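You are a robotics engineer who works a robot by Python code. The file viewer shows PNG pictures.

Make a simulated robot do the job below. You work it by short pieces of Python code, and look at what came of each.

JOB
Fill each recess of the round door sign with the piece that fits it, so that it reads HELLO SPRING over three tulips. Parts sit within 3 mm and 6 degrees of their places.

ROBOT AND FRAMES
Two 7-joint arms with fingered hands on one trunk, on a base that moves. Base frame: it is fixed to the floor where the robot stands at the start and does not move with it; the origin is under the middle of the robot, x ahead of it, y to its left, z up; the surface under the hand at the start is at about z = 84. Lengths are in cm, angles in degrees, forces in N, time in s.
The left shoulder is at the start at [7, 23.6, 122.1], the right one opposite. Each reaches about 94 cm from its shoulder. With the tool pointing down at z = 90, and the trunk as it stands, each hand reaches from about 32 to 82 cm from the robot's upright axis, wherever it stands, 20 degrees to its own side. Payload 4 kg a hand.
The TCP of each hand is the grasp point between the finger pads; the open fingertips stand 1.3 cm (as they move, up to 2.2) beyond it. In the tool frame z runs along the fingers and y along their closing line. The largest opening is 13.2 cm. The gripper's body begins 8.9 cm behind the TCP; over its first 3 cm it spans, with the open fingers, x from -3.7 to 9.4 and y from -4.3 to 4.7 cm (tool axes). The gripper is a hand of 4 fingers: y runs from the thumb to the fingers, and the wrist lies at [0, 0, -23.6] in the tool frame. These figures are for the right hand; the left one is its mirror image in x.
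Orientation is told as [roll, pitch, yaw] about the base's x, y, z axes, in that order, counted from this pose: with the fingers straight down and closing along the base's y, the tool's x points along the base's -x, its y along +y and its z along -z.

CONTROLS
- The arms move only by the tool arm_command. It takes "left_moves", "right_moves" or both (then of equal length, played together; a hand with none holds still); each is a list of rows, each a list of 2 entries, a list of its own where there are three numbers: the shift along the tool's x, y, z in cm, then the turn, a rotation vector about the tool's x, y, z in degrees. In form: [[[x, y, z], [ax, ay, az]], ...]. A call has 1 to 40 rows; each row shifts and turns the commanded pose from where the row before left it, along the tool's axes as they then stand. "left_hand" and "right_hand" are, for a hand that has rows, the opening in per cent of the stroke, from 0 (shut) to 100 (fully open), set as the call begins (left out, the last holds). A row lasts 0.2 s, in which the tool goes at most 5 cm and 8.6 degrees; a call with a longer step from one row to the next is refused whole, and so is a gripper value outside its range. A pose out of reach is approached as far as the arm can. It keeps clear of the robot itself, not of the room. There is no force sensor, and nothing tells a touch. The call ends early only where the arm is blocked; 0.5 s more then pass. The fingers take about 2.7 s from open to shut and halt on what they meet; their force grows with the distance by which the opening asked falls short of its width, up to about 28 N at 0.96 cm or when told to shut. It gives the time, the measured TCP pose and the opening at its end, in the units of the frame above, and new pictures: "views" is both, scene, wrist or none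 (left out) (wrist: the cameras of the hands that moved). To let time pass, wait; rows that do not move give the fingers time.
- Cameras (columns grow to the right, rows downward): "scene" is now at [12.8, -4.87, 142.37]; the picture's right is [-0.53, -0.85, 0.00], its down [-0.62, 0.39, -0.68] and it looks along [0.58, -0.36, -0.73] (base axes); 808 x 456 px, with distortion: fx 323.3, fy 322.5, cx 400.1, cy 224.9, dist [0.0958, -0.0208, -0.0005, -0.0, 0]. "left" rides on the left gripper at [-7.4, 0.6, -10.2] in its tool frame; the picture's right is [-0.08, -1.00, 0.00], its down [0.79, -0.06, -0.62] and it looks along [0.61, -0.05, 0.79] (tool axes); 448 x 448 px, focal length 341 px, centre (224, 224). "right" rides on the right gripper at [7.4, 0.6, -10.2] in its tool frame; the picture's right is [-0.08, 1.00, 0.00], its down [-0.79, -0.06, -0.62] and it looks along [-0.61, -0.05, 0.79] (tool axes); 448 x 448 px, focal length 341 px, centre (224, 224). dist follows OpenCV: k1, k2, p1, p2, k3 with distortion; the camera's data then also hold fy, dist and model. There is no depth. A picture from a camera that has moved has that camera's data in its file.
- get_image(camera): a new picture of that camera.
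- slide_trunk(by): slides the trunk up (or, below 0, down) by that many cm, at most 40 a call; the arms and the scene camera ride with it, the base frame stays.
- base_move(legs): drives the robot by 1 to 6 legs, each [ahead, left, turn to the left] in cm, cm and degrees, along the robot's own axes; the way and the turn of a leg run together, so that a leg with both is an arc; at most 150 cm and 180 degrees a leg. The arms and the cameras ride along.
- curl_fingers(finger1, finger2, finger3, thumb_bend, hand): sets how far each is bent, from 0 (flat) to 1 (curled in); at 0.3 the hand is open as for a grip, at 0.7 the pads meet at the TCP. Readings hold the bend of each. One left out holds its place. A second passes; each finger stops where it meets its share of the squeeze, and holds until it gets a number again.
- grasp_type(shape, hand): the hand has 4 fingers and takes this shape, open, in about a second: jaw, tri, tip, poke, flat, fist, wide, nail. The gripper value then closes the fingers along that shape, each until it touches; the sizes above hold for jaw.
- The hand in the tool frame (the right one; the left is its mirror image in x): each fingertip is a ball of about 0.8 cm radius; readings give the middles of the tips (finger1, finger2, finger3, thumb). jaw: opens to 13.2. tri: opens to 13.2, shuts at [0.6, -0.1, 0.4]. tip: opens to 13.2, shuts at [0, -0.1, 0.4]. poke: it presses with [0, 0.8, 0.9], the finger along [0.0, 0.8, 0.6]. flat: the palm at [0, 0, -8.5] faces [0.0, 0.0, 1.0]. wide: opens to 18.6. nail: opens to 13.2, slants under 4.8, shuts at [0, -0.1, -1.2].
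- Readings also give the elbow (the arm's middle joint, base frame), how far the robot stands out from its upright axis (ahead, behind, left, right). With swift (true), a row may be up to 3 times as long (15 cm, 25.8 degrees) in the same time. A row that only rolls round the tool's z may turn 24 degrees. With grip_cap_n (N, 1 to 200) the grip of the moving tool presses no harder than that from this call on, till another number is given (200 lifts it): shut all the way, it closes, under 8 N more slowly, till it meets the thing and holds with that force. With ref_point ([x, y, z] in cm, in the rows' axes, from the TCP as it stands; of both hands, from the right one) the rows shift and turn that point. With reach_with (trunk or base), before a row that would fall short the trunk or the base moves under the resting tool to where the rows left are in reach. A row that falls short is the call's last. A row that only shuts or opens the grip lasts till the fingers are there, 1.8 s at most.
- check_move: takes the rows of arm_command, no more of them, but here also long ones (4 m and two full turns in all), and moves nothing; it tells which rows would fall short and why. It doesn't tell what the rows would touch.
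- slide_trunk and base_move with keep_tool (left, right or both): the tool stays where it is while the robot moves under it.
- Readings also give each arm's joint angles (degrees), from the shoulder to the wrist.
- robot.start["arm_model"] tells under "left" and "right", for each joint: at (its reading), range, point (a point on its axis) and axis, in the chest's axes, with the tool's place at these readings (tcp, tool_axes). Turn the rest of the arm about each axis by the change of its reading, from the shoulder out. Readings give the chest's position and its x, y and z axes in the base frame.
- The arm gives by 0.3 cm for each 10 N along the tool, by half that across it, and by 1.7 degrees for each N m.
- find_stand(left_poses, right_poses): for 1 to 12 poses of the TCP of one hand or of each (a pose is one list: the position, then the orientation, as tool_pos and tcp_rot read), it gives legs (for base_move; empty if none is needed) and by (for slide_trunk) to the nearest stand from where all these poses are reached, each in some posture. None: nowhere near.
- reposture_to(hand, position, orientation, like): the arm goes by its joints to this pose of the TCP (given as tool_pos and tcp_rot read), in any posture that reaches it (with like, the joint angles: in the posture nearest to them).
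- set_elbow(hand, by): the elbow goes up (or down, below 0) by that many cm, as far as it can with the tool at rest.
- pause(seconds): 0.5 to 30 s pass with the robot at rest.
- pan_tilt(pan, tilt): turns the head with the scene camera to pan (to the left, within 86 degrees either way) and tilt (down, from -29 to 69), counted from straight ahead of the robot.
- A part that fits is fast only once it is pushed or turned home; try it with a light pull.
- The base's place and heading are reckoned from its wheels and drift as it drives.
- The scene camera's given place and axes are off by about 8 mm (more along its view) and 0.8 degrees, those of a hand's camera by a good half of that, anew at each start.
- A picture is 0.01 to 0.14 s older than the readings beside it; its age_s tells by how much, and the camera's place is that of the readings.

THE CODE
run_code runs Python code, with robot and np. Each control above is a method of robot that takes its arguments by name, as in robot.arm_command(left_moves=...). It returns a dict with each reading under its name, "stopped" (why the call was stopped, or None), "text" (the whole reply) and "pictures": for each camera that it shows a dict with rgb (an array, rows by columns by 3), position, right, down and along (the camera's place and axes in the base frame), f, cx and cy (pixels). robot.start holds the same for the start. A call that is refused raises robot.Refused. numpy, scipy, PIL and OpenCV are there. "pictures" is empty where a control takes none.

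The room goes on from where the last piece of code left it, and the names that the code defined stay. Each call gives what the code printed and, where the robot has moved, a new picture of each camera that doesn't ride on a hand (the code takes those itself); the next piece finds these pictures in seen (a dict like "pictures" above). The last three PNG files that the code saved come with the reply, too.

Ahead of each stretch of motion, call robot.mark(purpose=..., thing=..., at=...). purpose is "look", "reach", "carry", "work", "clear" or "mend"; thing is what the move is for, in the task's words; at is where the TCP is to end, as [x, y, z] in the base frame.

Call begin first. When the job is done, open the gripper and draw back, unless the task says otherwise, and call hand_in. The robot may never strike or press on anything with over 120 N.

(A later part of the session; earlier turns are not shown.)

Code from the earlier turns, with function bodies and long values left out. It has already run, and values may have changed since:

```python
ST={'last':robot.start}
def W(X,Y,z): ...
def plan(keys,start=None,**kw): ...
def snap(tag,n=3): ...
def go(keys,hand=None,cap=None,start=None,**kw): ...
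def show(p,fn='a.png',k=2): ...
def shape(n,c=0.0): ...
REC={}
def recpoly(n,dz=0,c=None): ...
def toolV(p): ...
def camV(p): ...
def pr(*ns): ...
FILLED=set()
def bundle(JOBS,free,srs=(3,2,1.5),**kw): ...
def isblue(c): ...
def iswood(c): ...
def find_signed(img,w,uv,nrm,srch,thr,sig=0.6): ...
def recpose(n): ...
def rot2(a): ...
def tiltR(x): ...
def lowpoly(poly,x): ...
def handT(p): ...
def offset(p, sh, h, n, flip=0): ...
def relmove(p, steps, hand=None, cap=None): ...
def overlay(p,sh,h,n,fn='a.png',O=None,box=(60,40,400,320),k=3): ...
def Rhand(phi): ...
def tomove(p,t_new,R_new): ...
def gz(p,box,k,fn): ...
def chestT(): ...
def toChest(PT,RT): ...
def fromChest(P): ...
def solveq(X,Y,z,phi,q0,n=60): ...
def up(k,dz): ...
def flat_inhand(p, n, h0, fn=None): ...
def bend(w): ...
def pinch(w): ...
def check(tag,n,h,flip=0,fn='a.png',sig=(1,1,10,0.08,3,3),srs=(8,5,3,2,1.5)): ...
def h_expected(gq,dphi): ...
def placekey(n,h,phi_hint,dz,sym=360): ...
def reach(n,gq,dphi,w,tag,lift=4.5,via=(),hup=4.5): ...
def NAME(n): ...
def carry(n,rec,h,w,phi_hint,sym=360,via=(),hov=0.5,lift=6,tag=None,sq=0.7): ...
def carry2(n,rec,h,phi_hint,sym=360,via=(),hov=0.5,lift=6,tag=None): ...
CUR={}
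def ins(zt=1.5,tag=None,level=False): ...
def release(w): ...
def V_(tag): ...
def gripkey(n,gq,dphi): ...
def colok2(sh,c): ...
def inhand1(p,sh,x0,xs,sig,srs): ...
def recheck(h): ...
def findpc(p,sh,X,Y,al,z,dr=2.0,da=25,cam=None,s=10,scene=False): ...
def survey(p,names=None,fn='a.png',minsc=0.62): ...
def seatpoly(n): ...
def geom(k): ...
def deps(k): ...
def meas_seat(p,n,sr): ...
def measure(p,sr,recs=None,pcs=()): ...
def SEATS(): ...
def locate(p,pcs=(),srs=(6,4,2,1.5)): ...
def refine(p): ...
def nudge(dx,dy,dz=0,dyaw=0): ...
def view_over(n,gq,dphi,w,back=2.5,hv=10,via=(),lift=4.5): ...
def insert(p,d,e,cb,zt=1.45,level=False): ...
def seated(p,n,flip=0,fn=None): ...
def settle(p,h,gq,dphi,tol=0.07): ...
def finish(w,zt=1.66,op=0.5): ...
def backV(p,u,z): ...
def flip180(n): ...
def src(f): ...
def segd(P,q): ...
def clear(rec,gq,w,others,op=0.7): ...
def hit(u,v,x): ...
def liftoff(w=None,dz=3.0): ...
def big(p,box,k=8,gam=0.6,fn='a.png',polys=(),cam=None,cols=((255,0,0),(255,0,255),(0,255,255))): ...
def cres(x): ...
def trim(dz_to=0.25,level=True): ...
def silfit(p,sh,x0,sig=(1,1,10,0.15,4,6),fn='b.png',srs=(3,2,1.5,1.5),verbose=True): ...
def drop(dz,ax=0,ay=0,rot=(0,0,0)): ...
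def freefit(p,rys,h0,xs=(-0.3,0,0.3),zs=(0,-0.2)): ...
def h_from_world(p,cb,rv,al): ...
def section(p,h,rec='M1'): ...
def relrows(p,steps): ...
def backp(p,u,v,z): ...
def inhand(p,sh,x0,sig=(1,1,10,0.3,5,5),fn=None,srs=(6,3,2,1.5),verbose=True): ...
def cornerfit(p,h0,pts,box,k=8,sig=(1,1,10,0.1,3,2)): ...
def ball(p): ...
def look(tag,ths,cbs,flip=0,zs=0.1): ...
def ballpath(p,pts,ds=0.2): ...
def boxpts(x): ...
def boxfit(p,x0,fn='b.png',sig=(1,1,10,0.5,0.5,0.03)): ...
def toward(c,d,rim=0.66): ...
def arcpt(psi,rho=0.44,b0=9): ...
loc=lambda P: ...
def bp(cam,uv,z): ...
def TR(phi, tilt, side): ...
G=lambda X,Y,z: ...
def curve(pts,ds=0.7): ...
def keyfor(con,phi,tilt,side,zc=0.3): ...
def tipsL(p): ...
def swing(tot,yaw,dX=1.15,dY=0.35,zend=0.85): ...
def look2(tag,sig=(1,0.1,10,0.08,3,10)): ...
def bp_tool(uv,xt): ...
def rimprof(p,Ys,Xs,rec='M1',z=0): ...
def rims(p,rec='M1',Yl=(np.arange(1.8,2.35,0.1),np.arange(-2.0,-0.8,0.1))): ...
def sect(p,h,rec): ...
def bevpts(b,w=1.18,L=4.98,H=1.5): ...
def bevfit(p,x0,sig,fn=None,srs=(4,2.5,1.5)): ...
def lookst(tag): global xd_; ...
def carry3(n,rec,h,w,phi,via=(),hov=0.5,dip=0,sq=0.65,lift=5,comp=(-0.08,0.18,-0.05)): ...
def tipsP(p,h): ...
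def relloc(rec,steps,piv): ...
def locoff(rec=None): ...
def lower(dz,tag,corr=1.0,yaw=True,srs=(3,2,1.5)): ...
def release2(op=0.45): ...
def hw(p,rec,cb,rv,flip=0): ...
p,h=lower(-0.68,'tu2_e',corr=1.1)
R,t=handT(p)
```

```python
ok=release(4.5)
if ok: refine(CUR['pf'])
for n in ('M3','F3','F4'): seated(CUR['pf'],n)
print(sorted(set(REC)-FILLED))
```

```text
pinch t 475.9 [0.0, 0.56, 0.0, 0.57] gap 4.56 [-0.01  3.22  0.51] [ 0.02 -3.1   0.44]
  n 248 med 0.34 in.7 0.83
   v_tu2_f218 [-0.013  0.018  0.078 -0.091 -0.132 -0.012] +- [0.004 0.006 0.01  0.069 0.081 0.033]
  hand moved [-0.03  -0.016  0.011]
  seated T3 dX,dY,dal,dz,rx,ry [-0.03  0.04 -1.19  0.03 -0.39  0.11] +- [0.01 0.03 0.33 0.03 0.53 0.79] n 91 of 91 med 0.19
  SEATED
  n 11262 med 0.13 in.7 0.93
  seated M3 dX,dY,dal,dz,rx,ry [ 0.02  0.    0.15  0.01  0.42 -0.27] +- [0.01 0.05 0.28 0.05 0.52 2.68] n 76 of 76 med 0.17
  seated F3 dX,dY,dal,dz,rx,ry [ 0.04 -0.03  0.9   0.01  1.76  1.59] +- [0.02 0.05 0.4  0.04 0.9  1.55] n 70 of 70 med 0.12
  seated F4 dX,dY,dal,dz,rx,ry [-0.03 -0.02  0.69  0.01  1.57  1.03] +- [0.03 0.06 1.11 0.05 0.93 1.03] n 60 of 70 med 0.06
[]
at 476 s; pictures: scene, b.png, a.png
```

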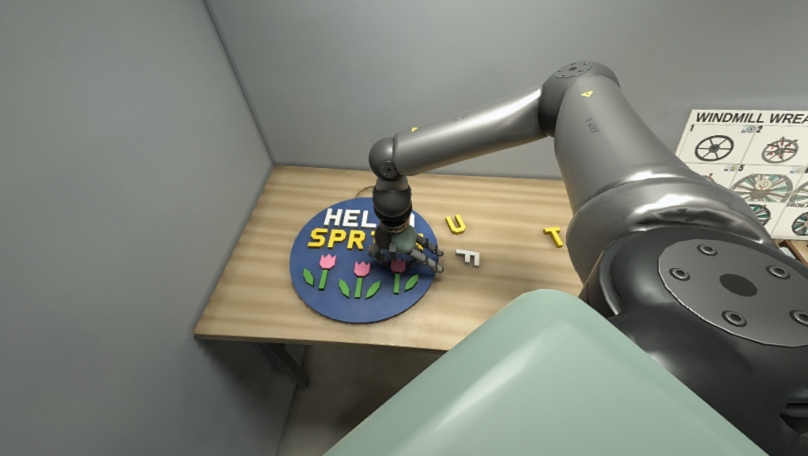

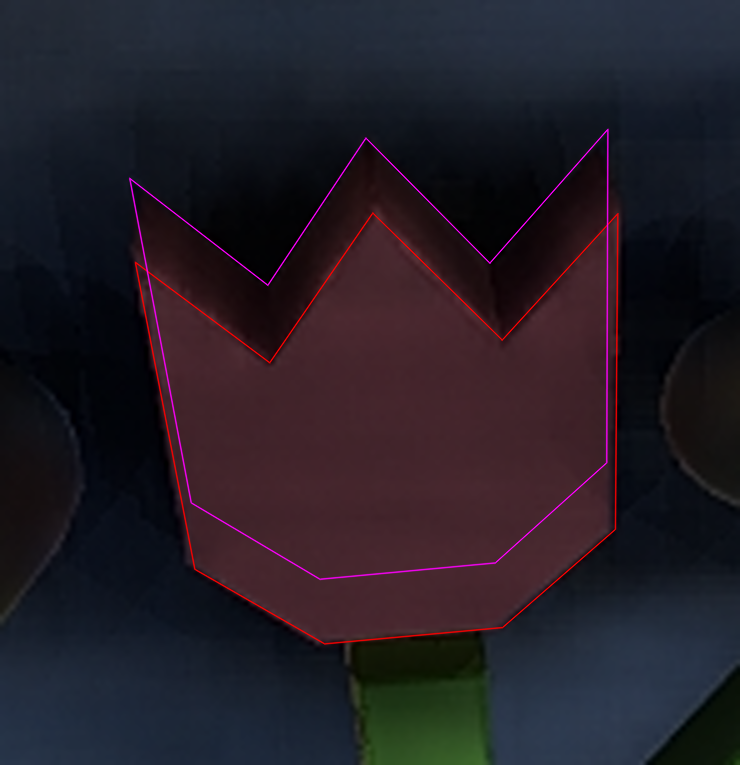

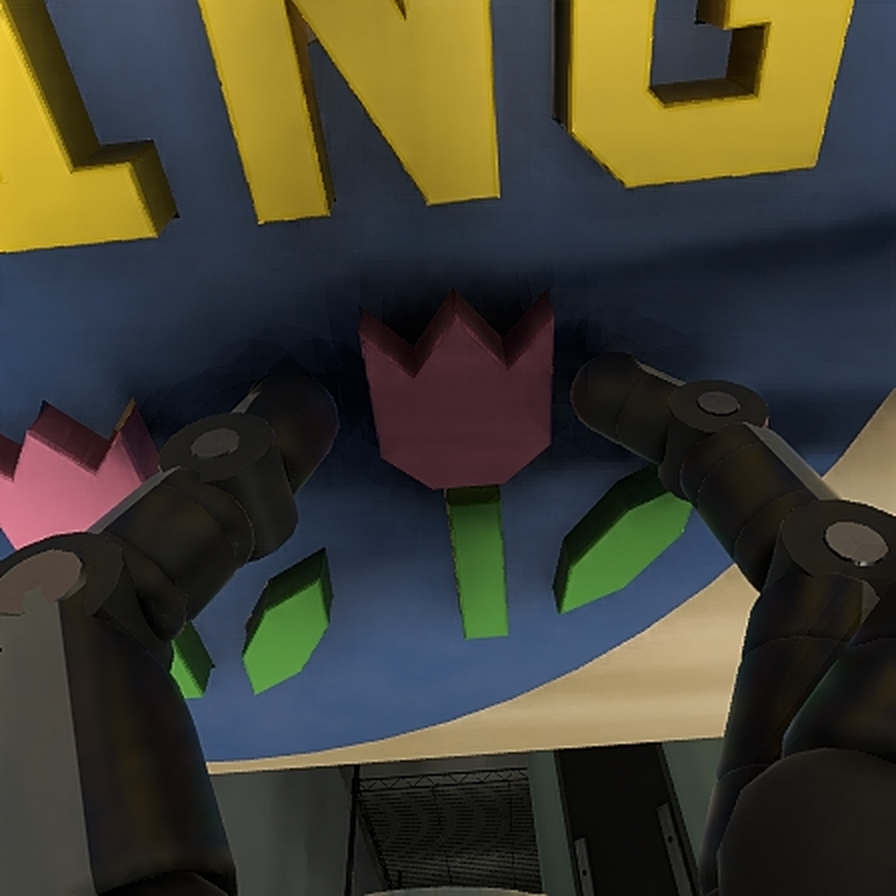

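```python
c=ST['cmd'].copy(); k=np.r_[-42,65,103,91.4,0,0]
rows,A=plan([up(c,5),k],start=c,blend=3,amax=1.4); t=robot.check_move(right_moves=rows)['text']; print(t)
if 'every row' in t:
    liftoff(dz=2.5)
    robot.mark(purpose='clear',thing='door sign',at=W(*k[:3]).tolist())
    go([up(ST['cmd'],3),k],hand=100,start=ST['cmd'],blend=3,amax=1.4)
    p=snap('final',6); O=locate(p); show(p,k=3)
    for n in REC: seated(p,n)
```

```text
every row is in reach
right fingertips at the last pose, as now bent (base frame): [[63.7, -21.1, 104.4], [69.9, -25.4, 102.6], [67.4, -18.3, 104.4], [73.7, -30.4, 102.8]]
t 477.1 stop None T [-53.28, 62.69, 89.64, 181.0, -0.1, -2.0] w 12.42 q [85.0, 51.9, -108.3, 106.9, -71.4, -9.1, -85.9] elbowT [-28.0, 65.0, 131.0] tips [-0.01, 3.22, 0.51] [-0.03, -3.33, 0.4]
  err [0.12, -0.18, 0.24, 0.18, 0.11, 0.13] 3 rows
t 480.5 stop None T [-41.88, 64.69, 103.19, 91.4, 0.0, 0.1] w 13.12 q [115.8, 75.5, -118.3, 124.0, -83.8, 3.2, -3.3] elbowT [-14.0, 60.0, 138.0] tips [-0.03, 7.38, 0.44] [-0.01, -7.65, 0.29]
  err [0.12, -0.31, 0.19, -0.0, 0.0, 0.1] 15 rows
  n 1196 med 0.11 in.7 0.99
   v_final [ 0.044  0.056  0.007  0.068 -0.038 -0.065] +- [0.015 0.025 0.033 0.049 0.052 0.037]
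  seated H dX,dY,dal,dz,rx,ry [ 0.01  0.    0.23 -0.04 -0.06  0.32] +- [0.06 0.03 0.88 0.04 0.71 0.52] n 172 of 172 med 0.1
  seated E dX,dY,dal,dz,rx,ry [-0.01 -0.04  0.28 -0.03 -0.06  0.53] +- [0.06 0.02 0.64 0.05 0.55 0.76] n 177 of 177 med 0.06
  seated L1 dX,dY,dal,dz,rx,ry [-0.01 -0.03  0.27 -0.02 -0.12  0.94] +- [0.06 0.03 0.65 0.06 0.72 1.11] n 120 of 120 med 0.1
  seated L2 dX,dY,dal,dz,rx,ry [ 0.01 -0.    0.03 -0.07 -0.04  0.73] +- [0.05 0.03 0.58 0.07 0.73 1.13] n 120 of 120 med 0.12
  seated O dX,dY,dal,dz,rx,ry [ 0.05  0.04 -0.09 -0.03  0.41  0.63] +- [0.05 0.03 0.85 0.07 0.81 0.79] n 100 of 100 med 0.1
  seated S dX,dY,dal,dz,rx,ry [ 0.    0.02  0.14  0.   -0.13  0.22] +- [0.06 0.02 0.9  0.04 0.82 0.75] n 150 of 153 med 0.06
  seated P dX,dY,dal,dz,rx,ry [-0.   -0.03  0.48 -0.01  0.08  0.68] +- [0.06 0.03 1.03 0.05 0.9  0.81] n 109 of 109 med 0.09
  seated R dX,dY,dal,dz,rx,ry [ 0.    0.01 -0.06  0.06  0.11  0.38] +- [0.06 0.02 0.79 0.05 0.85 0.65] n 132 of 133 med 0.09
  seated I dX,dY,dal,dz,rx,ry [-0.01 -0.04  0.22  0.04 -0.45  0.57] +- [0.06 0.02 0.78 0.06 0.94 1.17] n 118 of 120 med 0.06
  seated N dX,dY,dal,dz,rx,ry [ 0.02  0.03  0.26 -0.03  0.23  0.22] +- [0.05 0.02 0.66 0.07 1.02 0.6 ] n 174 of 182 med 0.09
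  seated G dX,dY,dal,dz,rx,ry [ 0.03 -0.    0.24 -0.05  0.2   0.55] +- [0.05 0.02 0.56 0.08 0.91 0.79] n 170 of 170 med 0.08
  seated T1 dX,dY,dal,dz,rx,ry [ 0.01 -0.03  0.48 -0.04  0.12  0.63] +- [0.06 0.03 1.49 0.05 1.25 0.82] n 87 of 91 med 0.11
  seated T2 dX,dY,dal,dz,rx,ry [ 0.   -0.01 -0.23 -0.02 -0.53  0.49] +- [0.06 0.02 1.28 0.06 1.32 0.83] n 90 of 91 med 0.07
  seated T3 dX,dY,dal,dz,rx,ry [-0.01  0.01 -0.62  0.01 -0.02  0.12] +- [0.06 0.02 1.07 0.08 1.52 0.92] n 90 of 91 med 0.06
  seated M1 dX,dY,dal,dz,rx,ry [ 0.   -0.   -0.17 -0.04  0.28  1.64] +- [0.06 0.03 1.72 0.05 1.46 1.93] n 76 of 76 med 0.1
  seated M2 dX,dY,dal,dz,rx,ry [ 0.   -0.02 -0.38  0.04  0.35  0.38] +- [0.06 0.04 1.5  0.06 1.52 1.89] n 76 of 76 med 0.09
  seated M3 dX,dY,dal,dz,rx,ry [-0.01  0.01 -0.25 -0.07  0.34 -1.16] +- [0.05 0.03 1.3  0.08 1.78 1.96] n 76 of 76 med 0.05
  seated F1 dX,dY,dal,dz,rx,ry [ 0.   -0.02  0.01  0.02 -0.28  0.03] +- [0.06 0.05 1.79 0.05 1.64 1.56] n 65 of 70 med 0.05
  seated F2 dX,dY,dal,dz,rx,ry [ 0.   -0.02  0.15  0.02  0.02 -0.01] +- [0.06 0.04 1.78 0.06 1.68 1.59] n 67 of 70 med 0.06
  seated F3 dX,dY,dal,dz,rx,ry [ 0.01 -0.02 -0.05 -0.05  0.08 -1.19] +- [0.06 0.03 1.04 0.07 1.94 1.85] n 69 of 70 med 0.06
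  seated F4 dX,dY,dal,dz,rx,ry [-0.02  0.02 -0.99  0.01  0.11 -2.73] +- [0.05 0.03 0.69 0.1  2.2  2.09] n 70 of 70 med 0.16
at 481 s; pictures: scene, a.png
```

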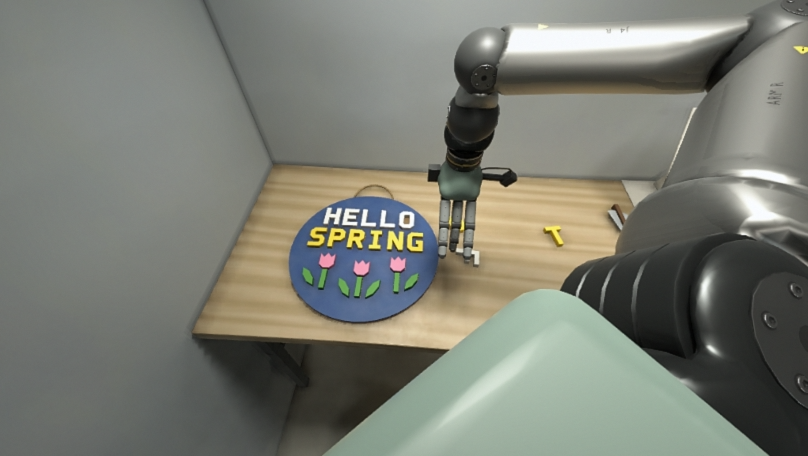

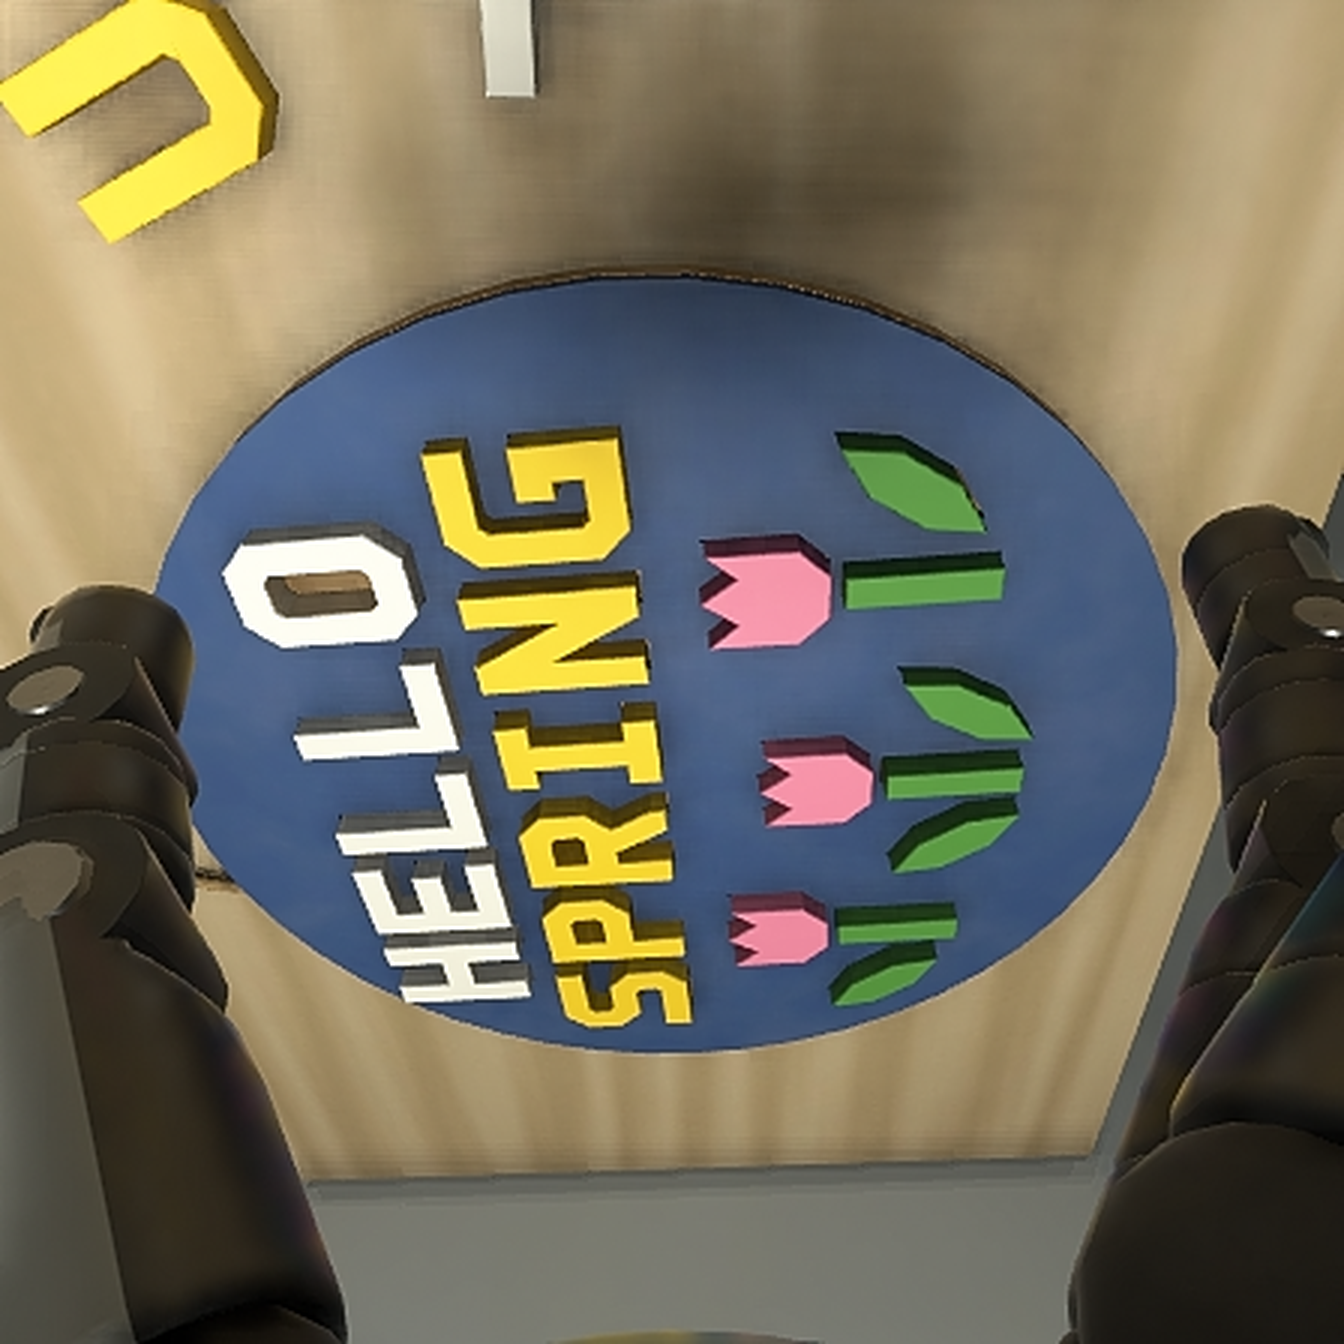

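Request:
hand_in()

```text
Handed in.
```

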